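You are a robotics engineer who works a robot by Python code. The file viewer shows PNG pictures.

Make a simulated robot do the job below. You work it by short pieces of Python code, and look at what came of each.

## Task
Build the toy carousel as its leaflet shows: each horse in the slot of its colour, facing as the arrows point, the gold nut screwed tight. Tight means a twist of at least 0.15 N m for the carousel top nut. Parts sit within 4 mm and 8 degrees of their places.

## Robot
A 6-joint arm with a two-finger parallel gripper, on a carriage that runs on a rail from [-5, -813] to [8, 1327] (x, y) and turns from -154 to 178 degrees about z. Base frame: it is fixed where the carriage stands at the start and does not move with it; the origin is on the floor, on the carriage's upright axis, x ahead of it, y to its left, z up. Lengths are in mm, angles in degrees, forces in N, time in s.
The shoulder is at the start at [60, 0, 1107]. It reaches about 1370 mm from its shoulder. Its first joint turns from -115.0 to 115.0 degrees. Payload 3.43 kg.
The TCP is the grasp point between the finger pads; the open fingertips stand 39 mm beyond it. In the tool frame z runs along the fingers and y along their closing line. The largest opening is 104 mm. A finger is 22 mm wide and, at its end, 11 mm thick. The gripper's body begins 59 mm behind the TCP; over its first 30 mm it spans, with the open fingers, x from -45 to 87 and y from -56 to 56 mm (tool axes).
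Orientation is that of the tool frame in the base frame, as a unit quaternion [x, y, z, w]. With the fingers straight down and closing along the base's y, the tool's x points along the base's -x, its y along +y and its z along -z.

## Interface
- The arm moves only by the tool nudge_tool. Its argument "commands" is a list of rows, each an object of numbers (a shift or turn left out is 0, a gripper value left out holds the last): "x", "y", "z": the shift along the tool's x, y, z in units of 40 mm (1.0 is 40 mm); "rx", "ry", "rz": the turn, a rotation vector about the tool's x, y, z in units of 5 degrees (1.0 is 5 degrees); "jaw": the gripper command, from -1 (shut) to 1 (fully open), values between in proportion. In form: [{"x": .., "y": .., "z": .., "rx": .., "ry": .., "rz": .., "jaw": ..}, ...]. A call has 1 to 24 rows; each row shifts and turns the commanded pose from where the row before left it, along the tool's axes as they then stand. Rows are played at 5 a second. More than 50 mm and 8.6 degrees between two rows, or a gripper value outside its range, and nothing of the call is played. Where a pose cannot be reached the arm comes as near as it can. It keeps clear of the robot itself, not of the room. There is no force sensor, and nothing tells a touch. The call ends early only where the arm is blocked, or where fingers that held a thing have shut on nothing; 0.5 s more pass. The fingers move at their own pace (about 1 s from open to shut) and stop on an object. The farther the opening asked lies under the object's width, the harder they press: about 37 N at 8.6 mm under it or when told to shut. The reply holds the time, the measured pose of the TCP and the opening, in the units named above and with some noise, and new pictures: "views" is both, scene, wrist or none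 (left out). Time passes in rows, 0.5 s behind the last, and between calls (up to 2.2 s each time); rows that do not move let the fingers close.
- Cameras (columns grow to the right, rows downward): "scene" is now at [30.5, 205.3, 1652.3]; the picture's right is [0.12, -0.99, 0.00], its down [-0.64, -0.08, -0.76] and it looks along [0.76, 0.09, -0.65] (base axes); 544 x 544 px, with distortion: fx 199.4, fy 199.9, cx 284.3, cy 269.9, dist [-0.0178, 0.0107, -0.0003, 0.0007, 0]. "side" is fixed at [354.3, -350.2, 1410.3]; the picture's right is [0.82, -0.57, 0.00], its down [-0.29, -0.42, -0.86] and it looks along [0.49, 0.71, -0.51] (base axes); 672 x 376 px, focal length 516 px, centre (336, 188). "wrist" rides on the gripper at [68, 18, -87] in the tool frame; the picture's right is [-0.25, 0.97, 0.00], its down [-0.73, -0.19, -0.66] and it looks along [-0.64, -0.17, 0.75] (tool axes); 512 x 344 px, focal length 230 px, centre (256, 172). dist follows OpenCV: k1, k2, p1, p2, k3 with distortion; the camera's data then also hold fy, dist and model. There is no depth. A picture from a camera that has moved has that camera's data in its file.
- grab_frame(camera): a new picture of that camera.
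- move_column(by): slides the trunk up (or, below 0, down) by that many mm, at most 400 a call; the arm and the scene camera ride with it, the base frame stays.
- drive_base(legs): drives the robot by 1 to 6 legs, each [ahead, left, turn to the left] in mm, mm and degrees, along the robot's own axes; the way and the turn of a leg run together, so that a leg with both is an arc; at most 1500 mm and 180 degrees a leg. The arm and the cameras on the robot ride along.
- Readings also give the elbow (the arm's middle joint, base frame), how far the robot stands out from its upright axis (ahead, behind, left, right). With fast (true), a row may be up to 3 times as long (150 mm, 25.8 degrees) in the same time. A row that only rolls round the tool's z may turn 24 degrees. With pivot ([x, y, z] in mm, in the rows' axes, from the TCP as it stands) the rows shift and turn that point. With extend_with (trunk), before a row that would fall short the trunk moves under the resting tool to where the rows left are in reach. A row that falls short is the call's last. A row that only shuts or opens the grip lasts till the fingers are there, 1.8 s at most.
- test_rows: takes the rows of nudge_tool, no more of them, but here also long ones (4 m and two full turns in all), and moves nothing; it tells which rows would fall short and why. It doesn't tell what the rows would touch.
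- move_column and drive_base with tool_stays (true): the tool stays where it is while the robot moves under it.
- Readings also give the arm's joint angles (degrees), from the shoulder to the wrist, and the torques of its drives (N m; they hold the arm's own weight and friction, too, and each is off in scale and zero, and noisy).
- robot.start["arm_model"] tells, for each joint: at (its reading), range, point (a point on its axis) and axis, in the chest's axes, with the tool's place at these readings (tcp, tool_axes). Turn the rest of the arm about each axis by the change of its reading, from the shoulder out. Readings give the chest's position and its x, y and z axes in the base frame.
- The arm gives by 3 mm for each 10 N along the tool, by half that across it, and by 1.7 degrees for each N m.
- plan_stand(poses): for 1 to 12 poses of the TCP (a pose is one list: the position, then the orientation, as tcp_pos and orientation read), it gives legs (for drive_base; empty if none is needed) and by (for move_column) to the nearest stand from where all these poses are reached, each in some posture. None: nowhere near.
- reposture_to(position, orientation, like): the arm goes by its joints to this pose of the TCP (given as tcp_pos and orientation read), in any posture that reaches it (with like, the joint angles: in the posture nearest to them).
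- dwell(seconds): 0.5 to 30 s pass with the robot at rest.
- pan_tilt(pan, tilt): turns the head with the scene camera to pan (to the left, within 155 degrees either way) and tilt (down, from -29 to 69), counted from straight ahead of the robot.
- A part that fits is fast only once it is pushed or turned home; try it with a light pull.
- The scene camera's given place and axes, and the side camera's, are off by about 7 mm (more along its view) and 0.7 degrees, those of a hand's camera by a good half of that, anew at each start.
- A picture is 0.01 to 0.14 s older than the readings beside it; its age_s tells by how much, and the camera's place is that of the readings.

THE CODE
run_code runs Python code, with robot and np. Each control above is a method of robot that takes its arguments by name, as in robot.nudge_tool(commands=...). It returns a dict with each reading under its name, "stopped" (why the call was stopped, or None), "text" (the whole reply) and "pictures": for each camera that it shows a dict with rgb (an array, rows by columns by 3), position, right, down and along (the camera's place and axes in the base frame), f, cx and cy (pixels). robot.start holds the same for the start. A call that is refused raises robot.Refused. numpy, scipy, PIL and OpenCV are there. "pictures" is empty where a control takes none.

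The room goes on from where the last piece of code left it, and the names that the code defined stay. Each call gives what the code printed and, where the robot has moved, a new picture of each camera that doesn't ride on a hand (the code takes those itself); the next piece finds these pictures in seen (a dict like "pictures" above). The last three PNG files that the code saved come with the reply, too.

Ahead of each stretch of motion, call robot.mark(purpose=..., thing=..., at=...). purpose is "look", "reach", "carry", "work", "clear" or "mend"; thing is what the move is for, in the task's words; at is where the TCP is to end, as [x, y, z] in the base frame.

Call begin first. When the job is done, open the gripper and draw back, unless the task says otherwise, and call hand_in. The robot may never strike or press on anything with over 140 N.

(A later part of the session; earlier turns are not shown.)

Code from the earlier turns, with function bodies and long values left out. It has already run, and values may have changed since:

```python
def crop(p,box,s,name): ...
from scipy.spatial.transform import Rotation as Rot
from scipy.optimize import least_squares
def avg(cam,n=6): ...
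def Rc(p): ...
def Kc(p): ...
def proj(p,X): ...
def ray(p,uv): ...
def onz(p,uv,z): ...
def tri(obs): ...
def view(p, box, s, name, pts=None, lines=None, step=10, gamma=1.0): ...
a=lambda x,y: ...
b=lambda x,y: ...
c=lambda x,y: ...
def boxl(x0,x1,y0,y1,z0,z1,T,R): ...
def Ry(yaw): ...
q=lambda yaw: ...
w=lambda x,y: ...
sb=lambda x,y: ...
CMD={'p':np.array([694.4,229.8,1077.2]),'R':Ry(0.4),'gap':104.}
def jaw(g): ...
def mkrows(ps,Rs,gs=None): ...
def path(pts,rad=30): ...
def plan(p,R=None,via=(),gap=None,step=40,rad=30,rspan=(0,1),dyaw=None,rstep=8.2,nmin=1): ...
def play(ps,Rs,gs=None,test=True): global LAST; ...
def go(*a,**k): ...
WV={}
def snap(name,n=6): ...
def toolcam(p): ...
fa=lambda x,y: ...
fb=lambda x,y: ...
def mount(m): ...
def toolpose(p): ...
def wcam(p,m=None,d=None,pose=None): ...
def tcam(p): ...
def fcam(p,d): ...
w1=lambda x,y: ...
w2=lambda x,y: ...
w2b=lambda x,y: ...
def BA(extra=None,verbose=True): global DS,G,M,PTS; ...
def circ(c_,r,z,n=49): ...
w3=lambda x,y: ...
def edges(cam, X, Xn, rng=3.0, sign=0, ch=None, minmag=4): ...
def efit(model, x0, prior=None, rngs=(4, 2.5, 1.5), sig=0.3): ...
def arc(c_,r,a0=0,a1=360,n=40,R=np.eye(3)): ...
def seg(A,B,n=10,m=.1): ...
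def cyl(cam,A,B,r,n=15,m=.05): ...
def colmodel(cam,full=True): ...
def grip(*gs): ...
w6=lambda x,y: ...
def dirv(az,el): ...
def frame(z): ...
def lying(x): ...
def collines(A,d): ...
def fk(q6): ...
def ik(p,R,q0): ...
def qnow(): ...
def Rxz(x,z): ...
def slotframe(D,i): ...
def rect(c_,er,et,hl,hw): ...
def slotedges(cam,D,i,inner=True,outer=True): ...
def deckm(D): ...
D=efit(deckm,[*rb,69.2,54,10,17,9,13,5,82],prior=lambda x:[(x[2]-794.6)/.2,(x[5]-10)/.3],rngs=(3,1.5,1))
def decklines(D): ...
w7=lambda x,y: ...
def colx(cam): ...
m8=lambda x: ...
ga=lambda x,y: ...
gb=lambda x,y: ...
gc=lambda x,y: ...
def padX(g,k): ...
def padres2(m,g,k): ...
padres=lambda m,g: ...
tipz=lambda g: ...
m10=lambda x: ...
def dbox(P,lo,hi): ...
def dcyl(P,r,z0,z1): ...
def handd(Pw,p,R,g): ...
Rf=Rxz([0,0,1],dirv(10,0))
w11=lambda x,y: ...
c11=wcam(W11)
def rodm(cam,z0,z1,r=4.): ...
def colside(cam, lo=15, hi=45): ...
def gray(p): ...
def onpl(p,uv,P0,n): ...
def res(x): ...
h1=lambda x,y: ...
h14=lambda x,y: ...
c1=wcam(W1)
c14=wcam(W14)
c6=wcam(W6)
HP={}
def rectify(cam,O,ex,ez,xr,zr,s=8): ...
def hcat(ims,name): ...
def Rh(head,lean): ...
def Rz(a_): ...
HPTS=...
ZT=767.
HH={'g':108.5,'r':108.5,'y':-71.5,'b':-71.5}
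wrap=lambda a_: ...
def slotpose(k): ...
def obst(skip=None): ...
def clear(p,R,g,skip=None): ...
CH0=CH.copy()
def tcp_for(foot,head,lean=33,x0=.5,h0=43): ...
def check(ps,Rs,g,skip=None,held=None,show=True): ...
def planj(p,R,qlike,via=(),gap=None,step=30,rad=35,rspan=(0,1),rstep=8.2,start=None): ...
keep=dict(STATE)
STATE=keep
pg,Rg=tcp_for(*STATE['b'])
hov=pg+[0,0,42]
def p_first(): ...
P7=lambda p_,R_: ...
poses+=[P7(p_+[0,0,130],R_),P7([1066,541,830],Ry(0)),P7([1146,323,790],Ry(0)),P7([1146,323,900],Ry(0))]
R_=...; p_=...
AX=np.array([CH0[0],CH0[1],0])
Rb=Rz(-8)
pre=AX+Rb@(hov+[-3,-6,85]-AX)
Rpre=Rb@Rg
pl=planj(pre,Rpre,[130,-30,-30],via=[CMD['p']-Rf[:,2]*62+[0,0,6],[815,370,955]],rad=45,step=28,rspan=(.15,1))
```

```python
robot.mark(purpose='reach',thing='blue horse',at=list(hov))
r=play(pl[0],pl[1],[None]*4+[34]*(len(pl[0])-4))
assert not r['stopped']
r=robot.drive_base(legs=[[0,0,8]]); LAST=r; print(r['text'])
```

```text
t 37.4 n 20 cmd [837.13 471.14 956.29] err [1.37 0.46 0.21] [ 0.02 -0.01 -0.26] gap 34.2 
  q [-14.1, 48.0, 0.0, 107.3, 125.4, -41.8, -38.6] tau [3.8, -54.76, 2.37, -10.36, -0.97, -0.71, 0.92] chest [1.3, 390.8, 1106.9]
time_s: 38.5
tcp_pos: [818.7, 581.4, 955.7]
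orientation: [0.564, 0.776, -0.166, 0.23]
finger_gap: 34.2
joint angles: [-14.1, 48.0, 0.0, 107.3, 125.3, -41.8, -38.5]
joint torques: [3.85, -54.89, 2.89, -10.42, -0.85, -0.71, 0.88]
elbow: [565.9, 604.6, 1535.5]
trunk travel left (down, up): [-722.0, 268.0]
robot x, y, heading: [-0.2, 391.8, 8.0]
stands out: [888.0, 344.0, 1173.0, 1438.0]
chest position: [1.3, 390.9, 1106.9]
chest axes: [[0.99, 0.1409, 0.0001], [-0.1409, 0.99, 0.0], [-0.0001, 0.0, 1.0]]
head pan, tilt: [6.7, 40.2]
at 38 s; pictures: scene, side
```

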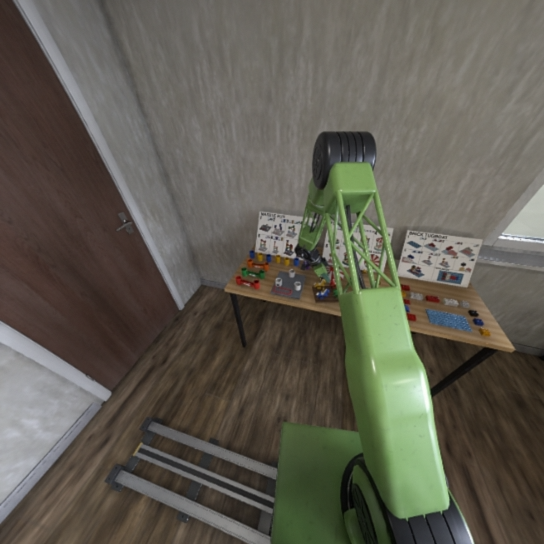

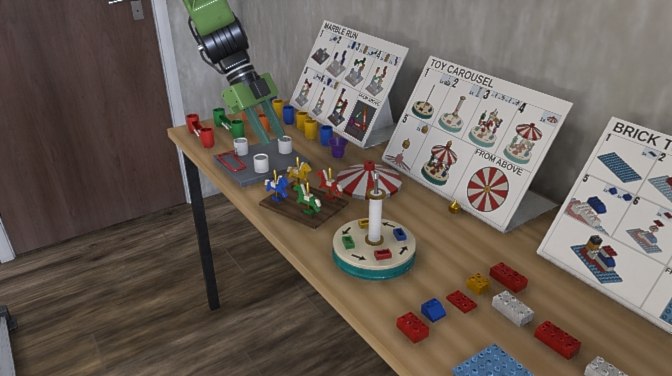

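```python
AX=np.array([1.3,390.9,0]); CMD['p']=AX+Rz(7.71)@(CMD['p']-AX); CMD['R']=Rz(7.71)@CMD['R']
CH=np.array([1.3,390.9,1106.9]); CHR=Rz(8.1)
print(CMD['p'],Rot.from_matrix(Rot.from_quat(LAST['orientation']).as_matrix()@CMD['R'].T).as_rotvec(degrees=True))
W15=snap('w15'); S15=avg('side',8)
pl=plan(hov,Rg,step=30); print(robot.test_rows(commands=mkrows(*pl))['text'])
robot.mark(purpose='reach',thing='blue horse',at=list(hov))
play(*pl)
W16=snap('w16')
hl=lambda:[np.array([p_,p_+[0,0,90]]) for p_,h_ in STATE.values()]
view(wcam(W15),(0,0,512,344),2.5,'a.png',step=20,lines=hl()+decklines(D))
view(wcam(W16),(0,0,512,344),2.5,'b.png',step=20,lines=hl()+decklines(D))
view(W16,(190,0,320,150),8,'c.png',gamma=.8)
```

```text
[818.81 582.55 956.29] [ 0.09 -0.08 -0.2 ]
w15 cam in cmd tool [ 69.22  17.71 -86.93] rot [-0.1  -0.01  0.39]
every row is in reach
t 39.7 n 4 cmd [820.8  592.43 871.29] err [ 0.6   1.77 -0.89] [ 0.09 -0.08 -0.49] gap 34.2 
  q [-14.8, 54.5, 0.0, 106.1, 120.5, -39.1, -31.4] tau [3.93, -57.89, 3.09, -9.22, -0.84, -0.75, 0.96] chest [1.3, 390.9, 1107.0]
w16 cam in cmd tool [ 69.27  19.5  -88.28] rot [0.08 0.06 0.55]
at 40 s; pictures: scene, side, a.png, b.png, c.png
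```

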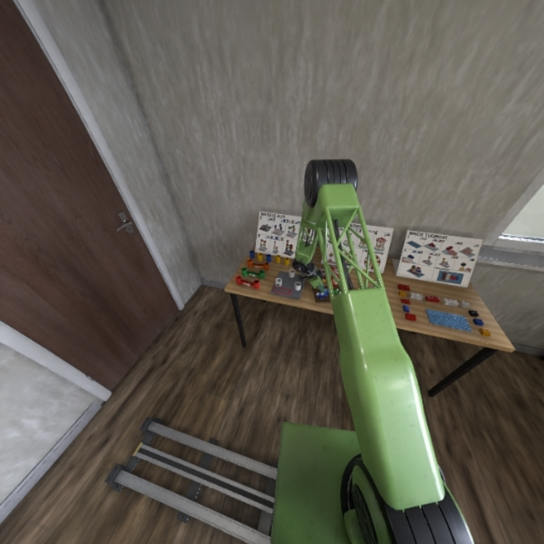

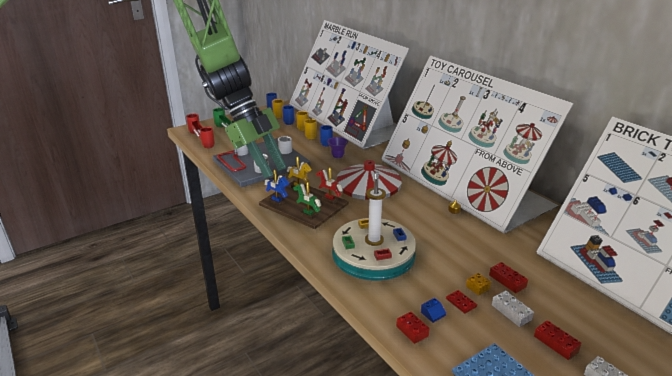

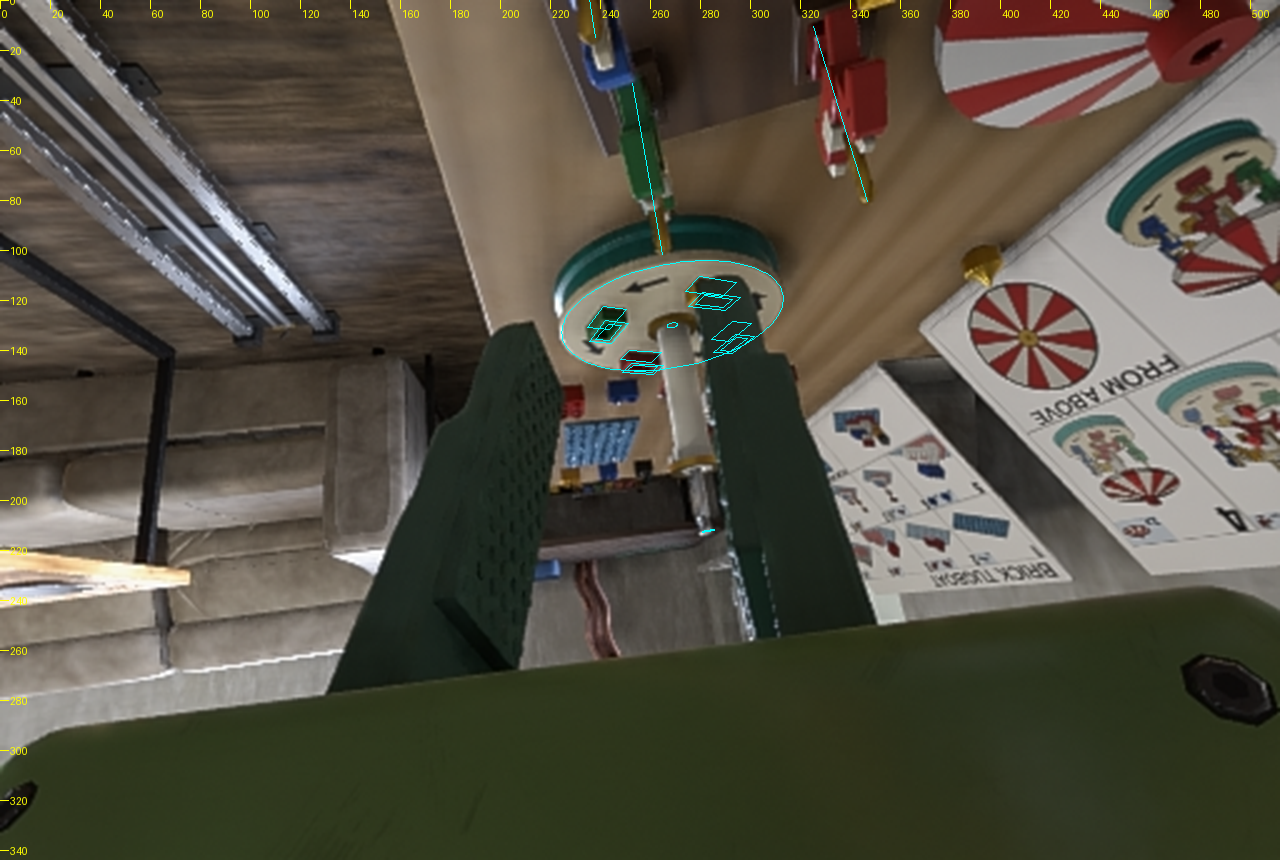

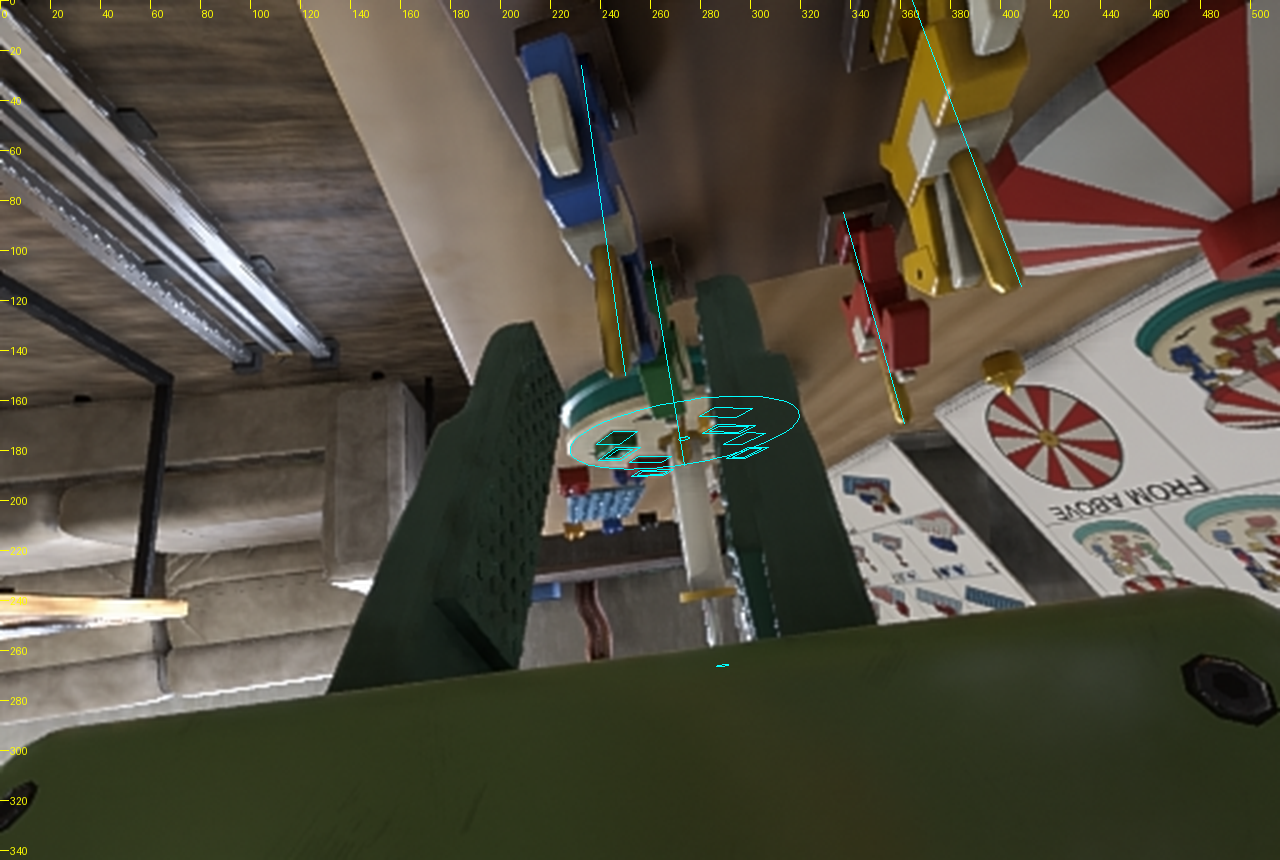

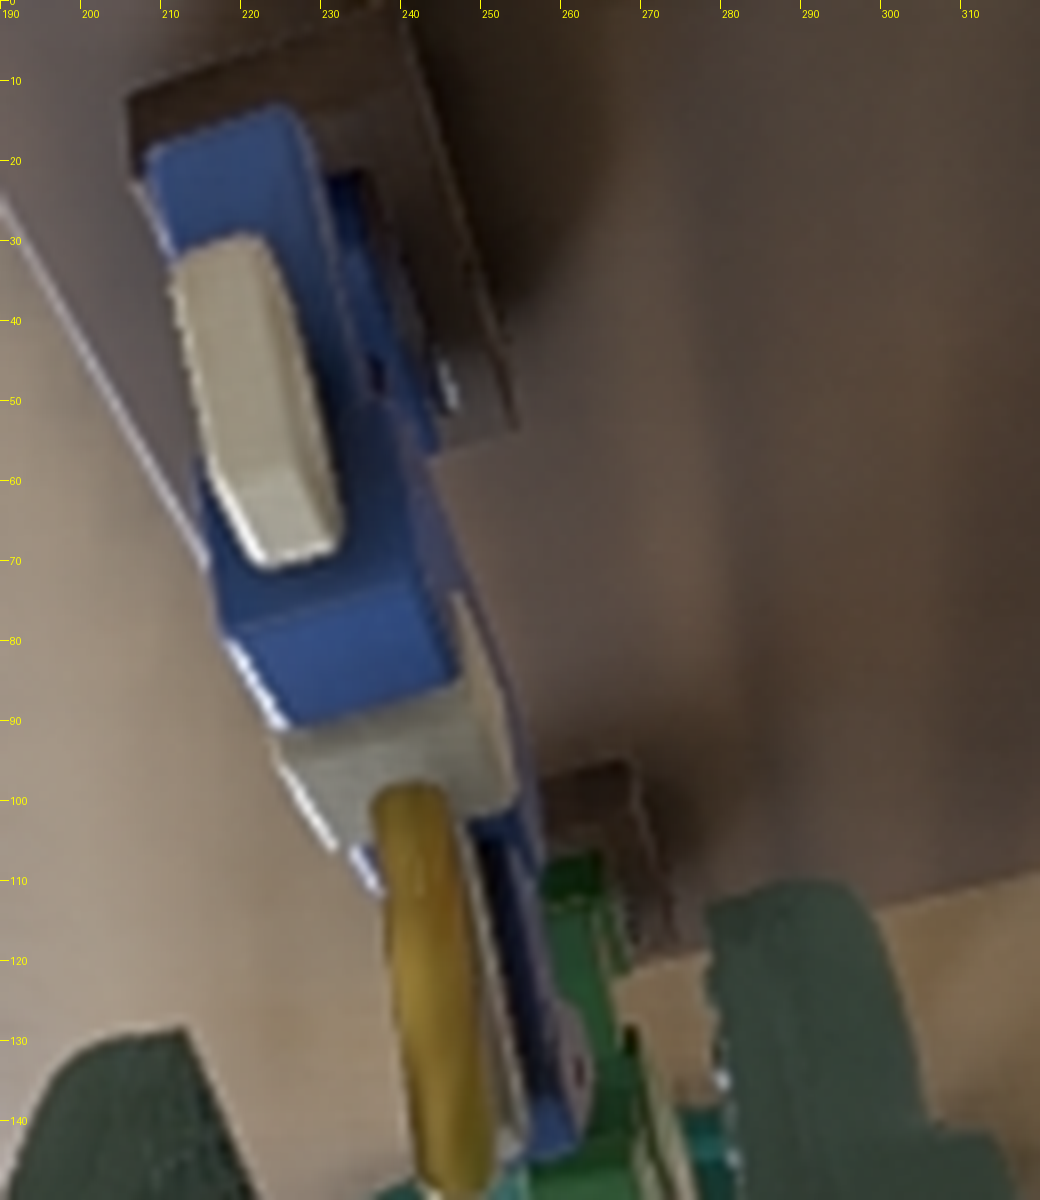

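```python
c15=wcam(W15);c16=wcam(W16);s15=fcam(S15,DS)
def polem(cams): return lambda x:sum([cyl(c_,[x[0],x[1],832],[x[0],x[1],853],x[2],10) for c_ in cams],[])
ini={'b':[822.7,580.5],'y':[898.5,607],'r':HP['r'][:2],'g':HP['g'][:2]}
for k,cams in {'b':[c16,s15],'y':[c16,s15,c11],'r':[c14,s15,c16,c6,c1],'g':[c1,s15,c14,c15]}.items():
    x=efit(polem(cams),[*ini[k],3],rngs=(2.5,1.5,1.5)); HP[k]=np.r_[x[:2],857]
for u,v in ('gb','ry','gr','by'):
    dd=HP[v]-HP[u]; print(u,v,np.linalg.norm(dd),np.degrees(np.arctan2(dd[1],dd[0])))
u16=lambda x,y:(190+x/8,y/8)
for z in (776,):
    A1=onz(c16,u16(421,90),z);A2=onz(c16,u16(520,430),z);A3=onz(c16,u16(131,183),z); print(A1,A2,A3,np.degrees(np.arctan2(*(A2-A1)[1::-1])),(A2+A3)/2)
A1=onz(c16,u16(0,200),767);A2=onz(c16,u16(208,563),767); print('tray edge',np.degrees(np.arctan2(*(A2-A1)[1::-1])))
A1=onz(c16,u16(413,585),824);A2=onz(c16,u16(462,680),824);A3=onz(c16,u16(224,642),824);print(A1,A2,A3,np.linalg.norm(A1-A3))
A1=onz(c16,u16(470,700),826);A2=onz(c16,u16(520,806),826);A3=onz(c16,u16(277,765),826);print(A1,A2,A3,np.linalg.norm(A1-A3),(A2+A3)/2)
```

```text
fit [824.58 575.57   3.87] +- [0.08 0.48 0.07] n 35 med 0.23
fit [898.27 607.51   3.  ] +- [0.1  0.12 0.04] n 53 med 0.5
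fit [931.24 514.17   2.19] +- [0.06 0.1  0.05] n 90 med 0.25
fit [854.43 490.54   3.14] +- [0.06 0.18 0.05] n 69 med 0.27
g b 90.1178054448018 109.3448835943878
r y 98.99342050515257 109.44966624779231
g r 80.35918249900043 17.097680204110592
b y 80.3205958923378 23.43184245369
[829.4  598.23 776.  ] [839.78 566.32 776.  ] [807.63 591.17 776.  ] -71.97462658155605 [823.71 578.74 776.  ]
tray edge -71.3839578538892
[822.87 602.78 824.  ] [826.58 593.49 824.  ] [810.78 598.38 824.  ] 12.861474420597062
[826.84 593.95 826.  ] [831.43 581.56 826.  ] [813.66 588.1  826.  ] 14.420227825875061 [822.55 584.83 826.  ]
at 40 s; pictures: none, as the robot has not moved
```

```python
HP={'b':np.array([823.5,580.3,857]),'y':np.array([898.6,606.3,857]),'r':np.array([929.7,514.1,857]),'g':np.array([854.1,488.4,857])}
STATE={k:(np.r_[HP[k][:2],ZT],HH[k]) for k in HH}
pg,Rg=tcp_for(*STATE['b'])
Rg=Rz(.35)@Rg
robot.mark(purpose='reach',thing='blue horse',at=list(pg))
go(pg-[.3,.8,0],Rg,step=16)
W17=snap('w17'); S17=avg('side',6); c17=wcam(W17)
def horselines(foot,R):
    return boxl(-11,11,-5,5,0,18,foot,R)+boxl(-21,21,-6.5,6.5,39,57,foot,R)+[np.array([foot,foot+R[:,2]*90])]
view(c17,(190,30,320,240),6,'a.png',gamma=.7,lines=horselines(STATE['b'][0],Rz(HH['b'])))
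view(c17,(205,40,285,130),12,'b.png',gamma=.6)
view(fcam(S17,DS),(230,130,340,230),9,'c.png',lines=horselines(STATE['b'][0],Rz(HH['b']))+horselines(STATE['g'][0],Rz(HH['g'])))
```

```text
t 41.0 n 4 cmd [819.38 590.91 829.29] err [1.62 0.29 1.11] [ 0.01 -0.21 -0.38] gap 34.2 
  q [-14.6, 57.6, 0.0, 105.9, 116.8, -37.5, -27.5] tau [4.74, -58.35, 2.26, -8.27, -0.92, -0.78, 0.96] chest [1.3, 390.9, 1106.9]
w17 cam in cmd tool [ 68.37  20.32 -86.86] rot [-0.07 -0.09  0.42]
at 41 s; pictures: scene, side, a.png, b.png, c.png
```

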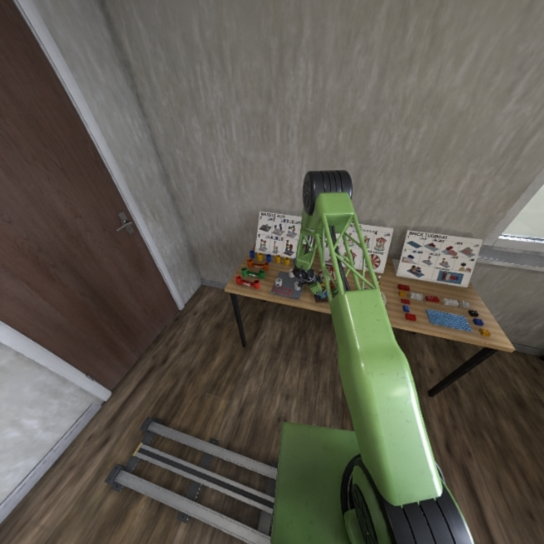

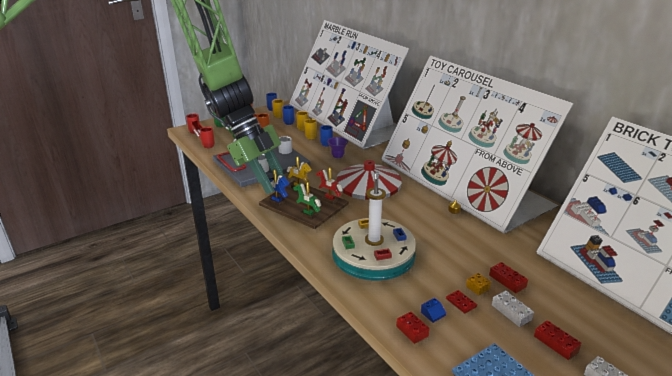

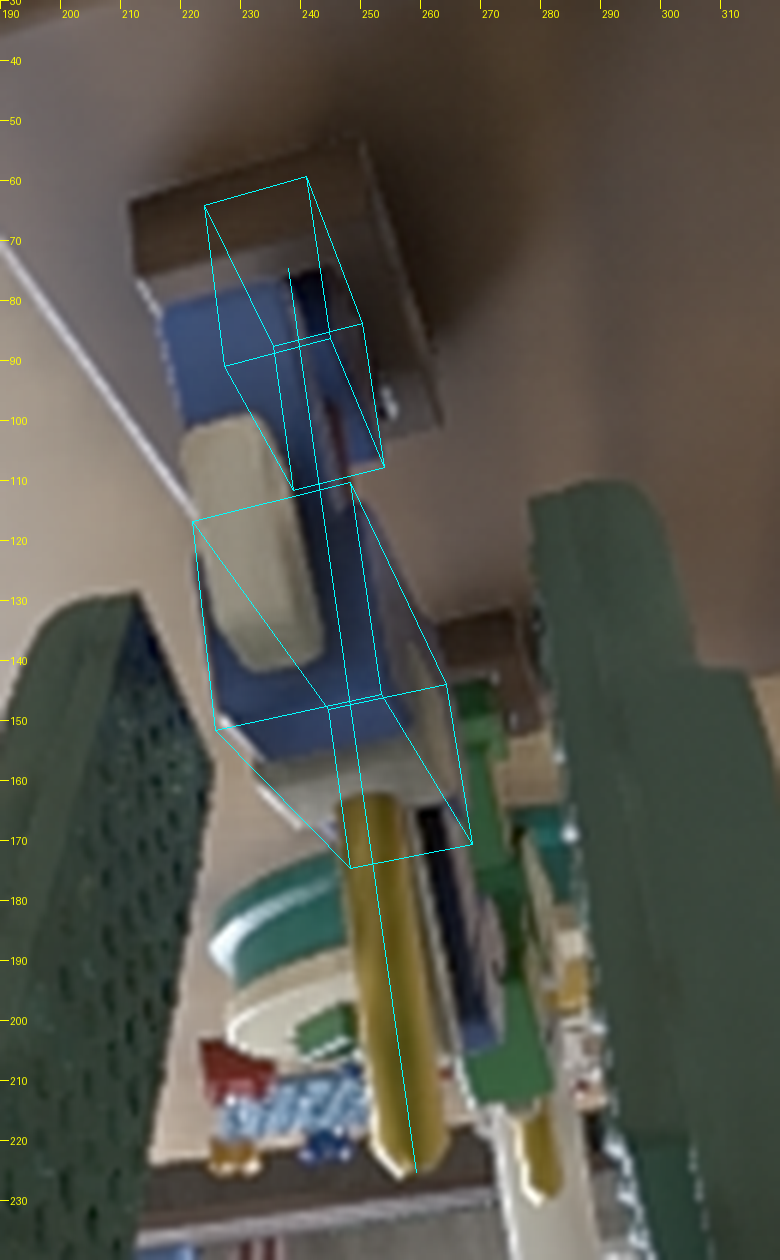

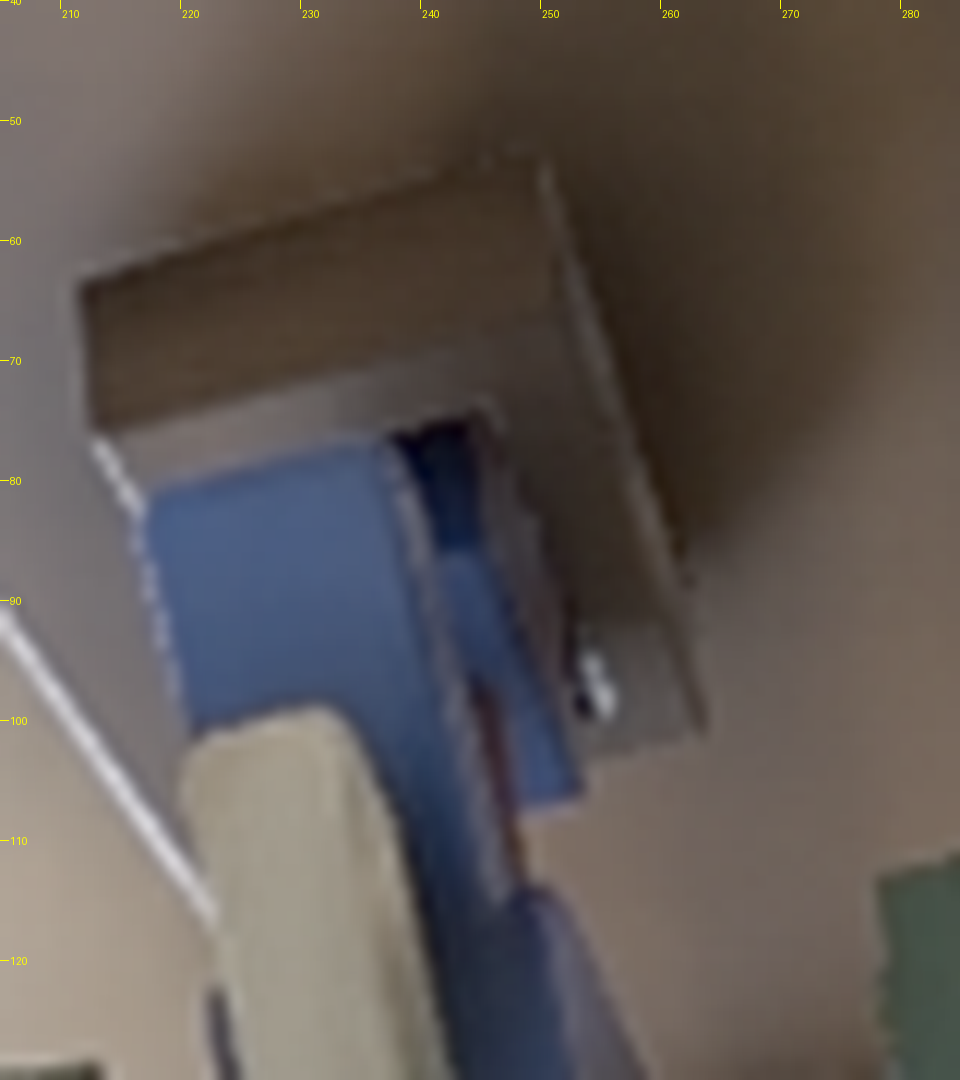

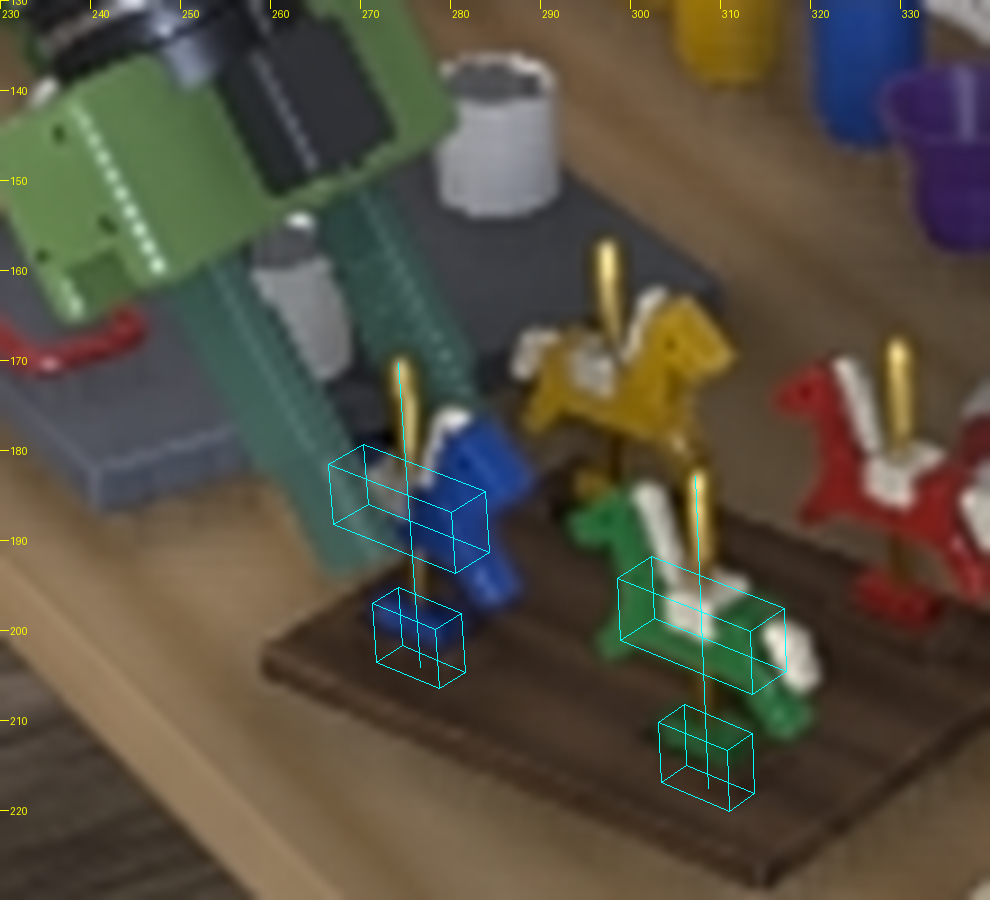

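```python
ft=(STATE['b'][0]-c17['t'])@c17['Rt']; print('foot in tool',ft)
robot.mark(purpose='reach',thing='blue horse',at=list(CMD['p']))
tg=CMD['p']+CMD['R'][:,1]*(ft[1]-.3)*.6
r=play([tg,tg],[CMD['R']]*2,[None,0])
W18=snap('w18'); c18=wcam(W18)
view(c18,(190,30,320,240),6,'a.png',gamma=.7,lines=horselines(STATE['b'][0],Rz(HH['b'])))
def heldpts(lean=33,x0=.5):
    p_,R_=tcp_for([0,0,0],0,lean,x0); return (HPTS-p_)@R_
s_,h_=slotpose('b'); pp,Rp=tcp_for(s_,h_)
pl=planj(pp+[0,0,19],Rp,[50,38,-128],via=[CMD['p']+[0,0,135],[935,420,975],pp+[4,0,112]],rad=40,step=28,rspan=(.17,.84))
check(pl[0],pl[1],14,'b',heldpts())
```

```text
foot in tool [24.79 -1.35 58.66]
t 41.9 n 2 cmd [818.45 590.58 829.29] err [ 3.15 -0.18  1.11] [ 0.01 -0.21 -0.38] gap 14.1 
  q [-14.6, 57.6, 0.0, 106.0, 116.7, -37.5, -27.4] tau [4.2, -59.37, 3.11, -8.54, -0.97, -0.91, 0.9] chest [1.4, 391.0, 1106.9]
w18 cam in cmd tool [ 67.63  19.91 -86.74] rot [ 0.06 -0.01  0.46]
wrist [-15.  51. 107. 123. -40. -36.] -> [  23.   52.   93.   52.   44. -125.] rows 25
[818. 591. 843.] [-15.  56. 106. 117. -38. -29.] 49.6 ('g', 'fing') (26.2, 'g')
[818. 591. 871.] [-15.  54. 107. 119. -39. -31.] 53.9 ('y', 'fing') (31.4, 'g')
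[818. 591. 899.] [-15.  52. 107. 121. -40. -34.] 62.2 ('y', 'fing') (47.2, 'g')
[818. 591. 925.] [-15.  50. 107. 123. -40. -37.] 73.8 ('y', 'fing') (57.3, 'g')
[820. 588. 943.] [-14.  48. 109. 119. -36. -41.] 85.2 ('y', 'fing') (67.7, 'g')
[827. 578. 959.] [-12.  46. 111. 115. -31. -46.] 95.1 ('y', 'fing') (71.5, 'g')
[838. 561. 966.] [-10.  45. 112. 111. -26. -51.] 99.5 ('y', 'fing') (67.3, 'g')
[851. 543. 967.] [ -8.  45. 112. 107. -21. -57.] 94.3 ('g', 'fing') (60.4, 'g')
[863. 525. 968.] [ -5.  44. 112. 102. -16. -62.] 87.6 ('g', 'fing') (57.1, 'g')
[875. 507. 970.] [ -2.  44. 112.  98. -11. -67.] 87.3 ('g', 'fing') (55.8, 'g')
[888. 489. 971.] [  0.  44. 112.  94.  -6. -73.] 93.2 ('g', 'fing') (57.5, 'g')
[900. 471. 972.] [  3.  45. 111.  90.  -1. -78.] 97.2 ('r', 'fing') (63.0, 'r')
[912. 454. 973.] [  5.  45. 109.  86.   4. -83.] 101.3 ('r', 'fing') (71.9, 'r')
[923. 435. 974.] [  8.  46. 108.  81.   9. -88.] 85.4 ('rod', 'body') (84.7, 'r')
[931. 416. 974.] [ 10.  46. 106.  77.  13. -93.] 70.0 ('rod', 'body') (89.8, 'col')
[936. 395. 974.] [ 13.  47. 105.  73.  18. -99.] 63.9 ('rod', 'body') (71.1, 'col')
[938. 374. 973.] [  15.   47.  103.   69.   23. -104.] 54.7 ('rod', 'cam') (54.6, 'col')
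[940. 353. 972.] [  17.   48.  102.   65.   28. -109.] 51.6 ('rod', 'cam') (41.1, 'rod')
[942. 332. 971.] [  19.   49.   99.   61.   33. -114.] 40.1 ('rod', 'fing') (28.4, 'rod')
[943. 312. 970.] [  21.   50.   97.   57.   37. -119.] 26.9 ('rod', 'fing') (23.9, 'col')
[944. 292. 965.] [  22.   52.   94.   53.   42. -124.] 24.6 ('rod', 'fing') (26.2, 'col')
[945. 278. 945.] [  23.   53.   93.   52.   43. -127.] 20.8 ('col', 'fing') (34.0, 'col')
[944. 275. 918.] [  24.   55.   93.   54.   42. -129.] 14.9 ('col', 'fing') (30.0, 'col')
[943. 275. 890.] [  24.   57.   93.   55.   41. -131.] 14.0 ('rod', 'body') (31.6, 'col')
[942. 275. 876.] [  24.   58.   93.   56.   41. -132.] 2.9 ('rod', 'body') (31.8, 'col')
would fall short: row 11, 12, 13 (row 11: the arm would meet the robot's body; short by 16.0 mm and 6.0 degrees; no clear posture reaches the last pose from here; it does with the tool turned by [-13.0, -5.0, -6.0] degrees about the base axes; with extend_with the robot looks for a place from which the rows are in reach)
at 42 s; pictures: scene, side, a.png
```

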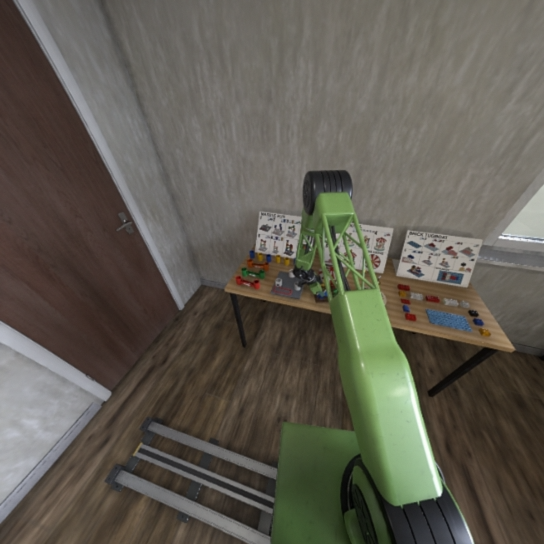

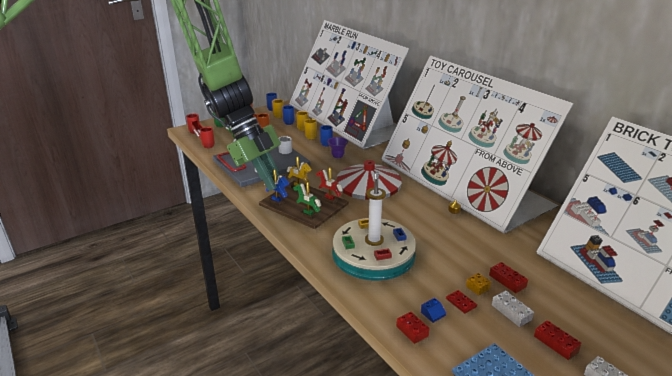

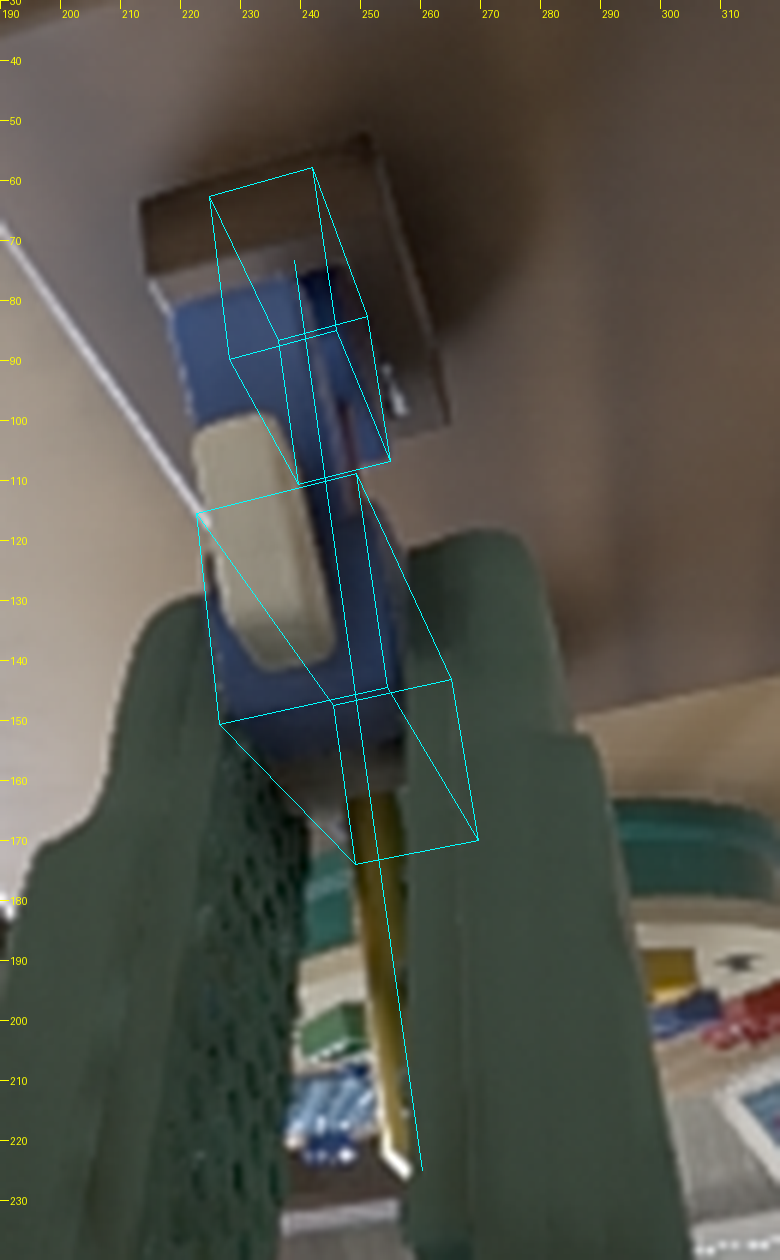

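```python
for sg in (-1,1):
    for q1 in (20,20.5,21,21.5):
        qq=qnow(); qq[0]=sg*q1; qq[1]=50; p_,R_,_=fk(qq)
        print(sg*q1,robot.test_rows(commands=mkrows([p_],[R_]))['text'][:110])
for k in 'bgyr':
    p_,R_=tcp_for(*STATE[k]); s_,h_=slotpose(k); p2,R2=tcp_for(s_,h_)
    print(k,[ik(p_+[0,0,z],R_,[0,55,90,0,50,-STATE[k][1]])[0][0].round(1) for z in (0,130)],ik(p2,R2,[0,55,90,0,50,-h_])[0].round(1))
```

```text
-20 every row is in reach
-20.5 every row is in reach
-21 every row is in reach
-21.5 would fall short: row 1 (row 1: the arm would meet the robot's body; short by 9.0 mm and 1.0 degrees; no clear
20 every row is in reach
20.5 every row is in reach
21 every row is in reach
21.5 would fall short: row 1 (row 1: the arm would meet the robot's body; short by 6.0 mm and 0.0 degrees; no clear
b [np.float64(-14.7), np.float64(-14.7)] [  23.6   59.1   93.1   57.2   40.2 -133.8]
g [np.float64(10.4), np.float64(10.4)] [  4.9  57.3  99.2 -43.   47.  150.1]
y [np.float64(-14.3), np.float64(-14.3)] [  13.3   65.    74.5    8.7   72.7 -169.6]
r [np.float64(8.6), np.float64(8.6)] [ 16.2  53.2 117.2  17.1 -23.8  -5.2]
at 42 s; pictures: scene, side
```

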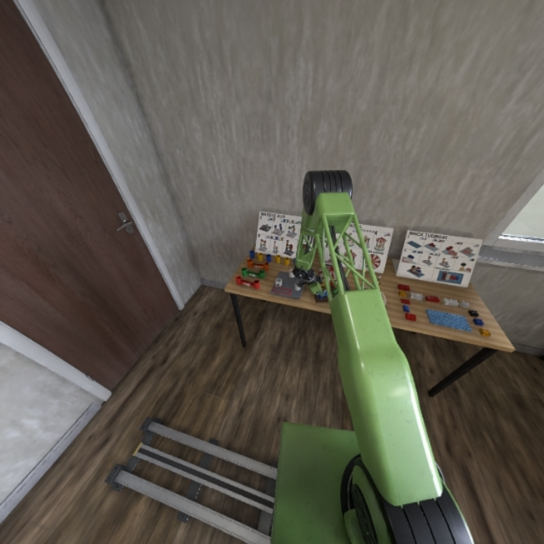

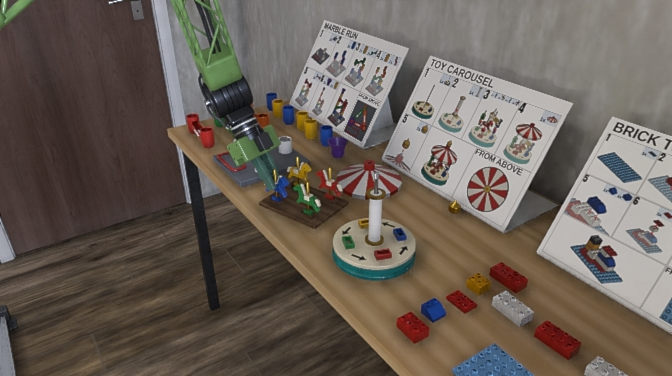

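```python
robot.mark(purpose='carry',thing='blue horse',at=list(pp))
p0=CMD['p'].copy()
r=play([p0+[0,0,z] for z in (4,12,26,52,84,116,135)],[CMD['R']]*7)
assert not r['stopped'] and r['finger_gap']>12
W19=snap('w19'); S19=avg('side',8)
h0_=np.degrees(np.arctan2(LAST['chest axes'][0][1],LAST['chest axes'][0][0]))
r=robot.drive_base(legs=[[0,0,-4.6]]); LAST=r; print(r['text'])
h1_=np.degrees(np.arctan2(r['chest axes'][0][1],r['chest axes'][0][0]))
CH=np.array(r['chest position']); CHR=Rz(h1_)
CMD['p']=np.r_[CH[:2],0]+Rz(h1_-h0_)@(CMD['p']-AX); CMD['R']=Rz(h1_-h0_)@CMD['R']
print(h1_,np.array(r['tcp_pos'])-CMD['p'],Rot.from_matrix(Rot.from_quat(LAST['orientation']).as_matrix()@CMD['R'].T).as_rotvec(degrees=True))
W20=snap('w20'); S20=avg('side',8)
view(W20,(205,40,285,130),12,'b.png',gamma=.6)
view(S20,(240,100,350,230),8,'c.png')
```

```text
t 43.8 n 7 cmd [818.45 590.58 964.29] err [ 2.85 -0.88  3.01] [ 0.04 -0.11 -0.31] gap 14.1 
  q [-14.5, 47.4, 0.0, 106.8, 126.3, -42.4, -40.0] tau [4.16, -56.06, 2.95, -10.8, -1.1, -0.78, 0.89] chest [1.7, 391.1, 1106.8]
w19 cam in cmd tool [ 67.07  20.82 -86.25] rot [-0.07  0.09  0.38]
time_s: 44.7
tcp_pos: [833.7, 524.8, 965.9]
orientation: [0.59, 0.756, -0.174, 0.225]
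finger_gap: 14.1
joint angles: [-14.5, 47.4, 0.0, 106.8, 126.2, -42.4, -39.9]
joint torques: [4.76, -55.02, 2.5, -10.95, -0.98, -0.88, 0.83]
elbow: [575.8, 559.0, 1541.3]
trunk travel left (down, up): [-722.0, 268.0]
robot x, y, heading: [0.8, 393.6, 3.7]
stands out: [891.0, 291.0, 1172.0, 1440.0]
chest position: [1.5, 391.2, 1106.9]
chest axes: [[0.9981, 0.0615, -0.0001], [-0.0615, 0.9981, 0.0], [0.0001, 0.0, 1.0]]
head pan, tilt: [6.7, 40.2]
3.525940435541292 [ 1.69 -0.04  1.61] [-0.01 -0.14 -0.16]
w20 cam in cmd tool [ 67.38  19.82 -87.17] rot [-0.04 -0.    0.46]
at 45 s; pictures: scene, side, b.png, c.png
```

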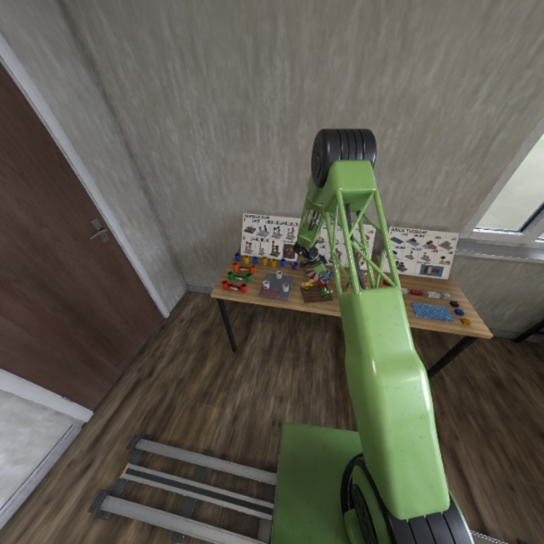

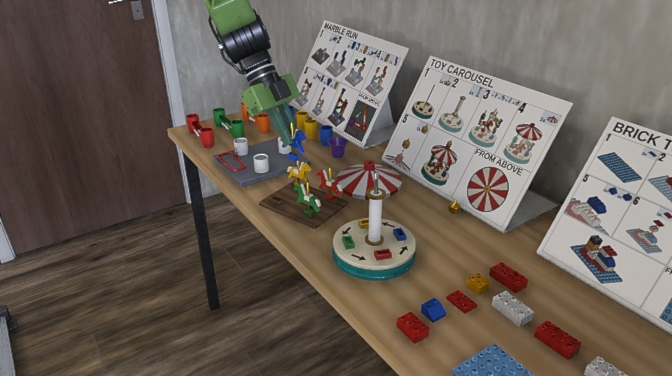

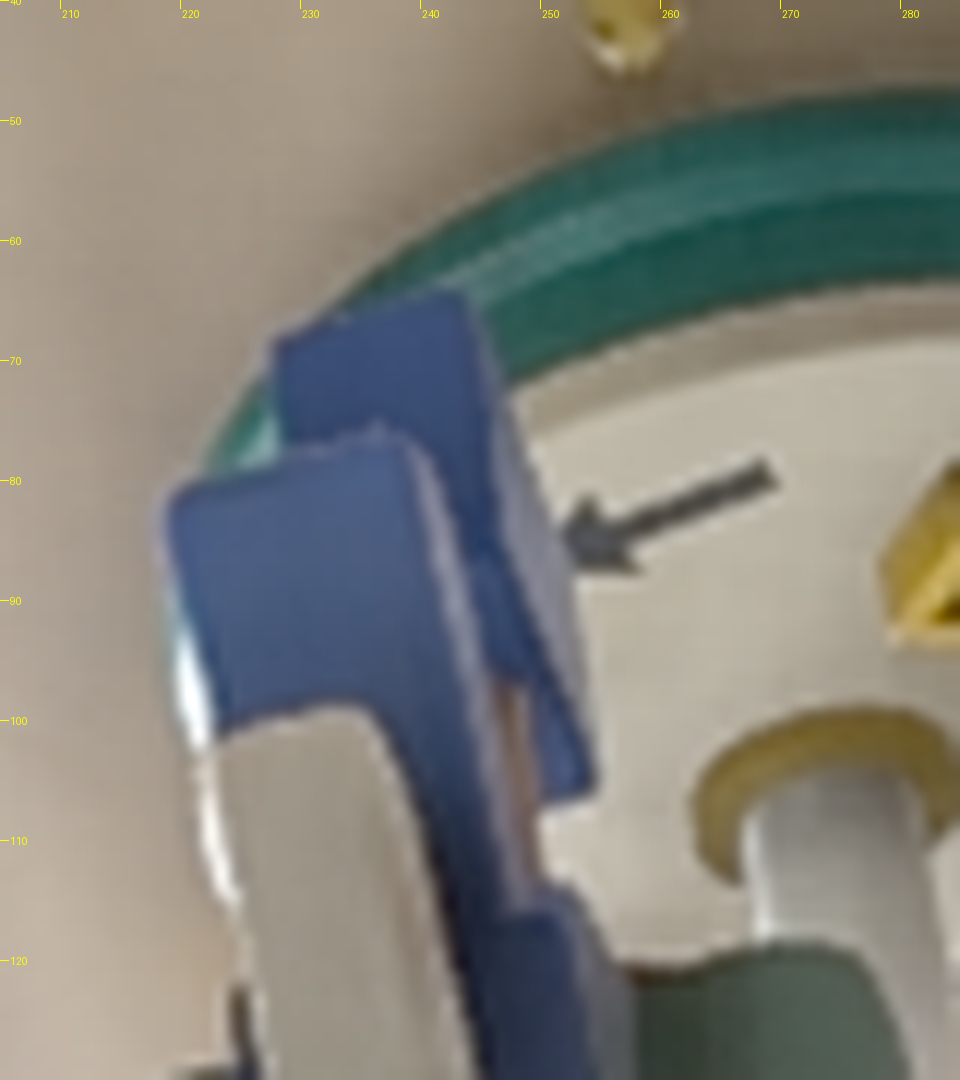

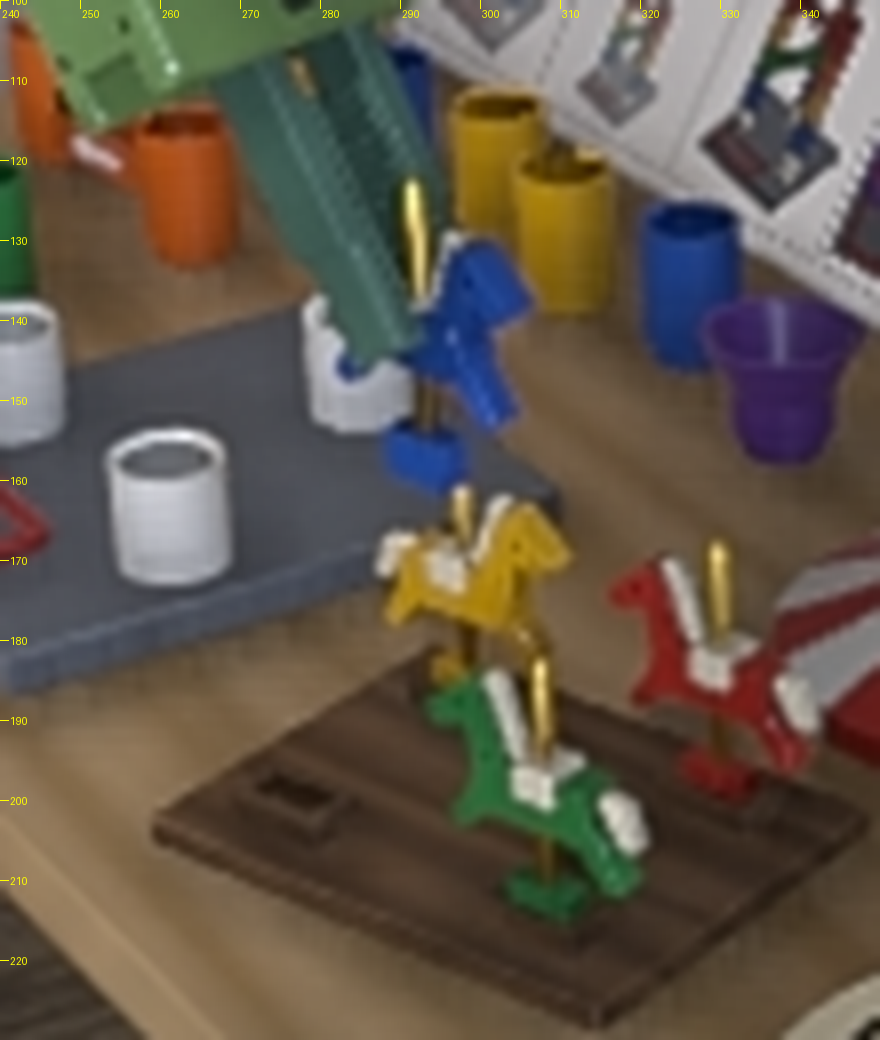

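```python
def bias(names):
    e=np.mean([toolpose(WV[n])[0]-WV[n]['cmd_p'] for n in names],0)
    er=np.mean([Rot.from_matrix(WV[n]['cmd_R'].T@toolpose(WV[n])[1]).as_rotvec(degrees=True) for n in names],0)
    return e,er
e,er=bias(['w17','w18','w19','w20']); print(e,er)
CMD['p']=CMD['p']+e; CMD['R']=CMD['R']@Rot.from_rotvec(er,degrees=True).as_matrix()
fz=lambda x,y:(205+x/12,40+y/12)
def RH(x,lean=33): return Rh(0,lean).T@Rot.from_rotvec(x[3:6],degrees=True).as_matrix()
FC=np.array([[-1,1,0],[-1,-1,0],[1,1,1],[-1,1,1]]); FU=np.array([fz(470,287),fz(268,345),fz(600,795),fz(500,548)])
t20=tcam(W20)
s=least_squares(lambda x:np.r_[((proj(t20,(FC*x[6:9])@RH(x).T+x[:3])-FU)/.4).ravel(),x[3:6]/.4,x[1]/.4,(x[6]-10.8)/.4,(x[7]-4.8)/.4,(x[:3]-ft)@RH(x)[:,0]/1.],np.r_[23,0,56,0,0,0,11,5,15]); print(s.x,s.fun)
FB=s.x.copy()
s_,h_=slotpose('b'); Rp=Rz(h_)@RH(FB).T; pp=s_-Rp@FB[:3]; print(pp)
pl=planj(pp+[0,0,19],Rp,[50,38,-128],via=[[935,420,975],pp+[4,0,115]],rad=40,step=28,rspan=(0,.8))
check(pl[0],pl[1],14,'b',heldpts())
```

```text
[ 1.9  -0.19  0.79] [-0.03 -0.    0.43]
[23.05 -0.12 56.04  0.16  0.03 -0.09 10.52  4.81 14.17] [-0.92  0.47 -0.   -0.34  0.63  0.15  0.49 -0.29  0.4   0.07 -0.22 -0.29 -0.7   0.03  0.02]
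[941.96 276.26 854.2 ]
wrist [-15.  48. 107. 126. -42. -40.] -> [  19.   53.   93.   52.   43. -127.] rows 22
[839. 519. 966.] [-14.  47. 107. 124. -40. -42.] 89.0 ('g', 'fing') (47.4, 'g')
[851. 507. 967.] [-12.  47. 108. 120. -35. -47.] 86.2 ('g', 'fing') (46.5, 'g')
[862. 496. 968.] [-11.  46. 109. 116. -31. -52.] 85.6 ('g', 'fing') (49.2, 'g')
[873. 484. 969.] [ -9.  46. 109. 112. -26. -56.] 88.1 ('g', 'fing') (51.4, 'g')
[884. 473. 970.] [ -7.  45. 110. 108. -21. -61.] 93.8 ('g', 'fing') (58.0, 'g')
[895. 461. 971.] [ -5.  45. 110. 104. -17. -66.] 98.3 ('r', 'fing') (67.8, 'g')
[907. 449. 972.] [ -3.  45. 109. 100. -12. -71.] 101.9 ('r', 'fing') (78.8, 'g')
[917. 437. 973.] [ -1.  45. 109.  96.  -7. -76.] 102.7 ('col', 'fing') (88.7, 'r')
[926. 423. 974.] [  1.  45. 108.  92.  -2. -80.] 92.2 ('col', 'fing') (99.2, 'r')
[932. 408. 974.] [  3.  46. 108.  88.   2. -85.] 76.1 ('rod', 'body') (86.7, 'col')
[936. 392. 974.] [  5.  46. 107.  84.   7. -90.] 64.9 ('rod', 'body') (72.5, 'col')
[938. 376. 973.] [  8.  46. 106.  79.  12. -95.] 59.4 ('rod', 'fing') (58.2, 'col')
[940. 359. 973.] [  10.   47.  105.   75.   17. -100.] 51.3 ('rod', 'fing') (45.1, 'rod')
[941. 343. 972.] [  12.   47.  104.   71.   21. -105.] 47.3 ('rod', 'fing') (34.1, 'rod')
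[942. 327. 971.] [  14.   48.  102.   67.   26. -110.] 39.9 ('rod', 'fing') (26.4, 'rod')
[943. 311. 970.] [  15.   49.  100.   63.   31. -114.] 29.6 ('rod', 'fing') (23.9, 'col')
[944. 296. 966.] [  17.   50.   98.   59.   35. -119.] 24.2 ('rod', 'fing') (25.2, 'col')
[945. 284. 957.] [  18.   52.   95.   55.   40. -123.] 27.9 ('rod', 'fing') (30.1, 'col')
[945. 277. 941.] [  19.   53.   93.   53.   43. -127.] 18.7 ('col', 'fing') (32.4, 'col')
[944. 276. 914.] [  19.   55.   94.   54.   42. -130.] 14.5 ('col', 'fing') (29.3, 'col')
[943. 276. 887.] [  19.   57.   94.   56.   41. -132.] 11.0 ('rod', 'body') (31.5, 'col')
[942. 276. 873.] [  19.   58.   94.   57.   40. -133.] 2.5 ('rod', 'body') (32.5, 'col')
every row is in reach
at 45 s; pictures: scene, side
```

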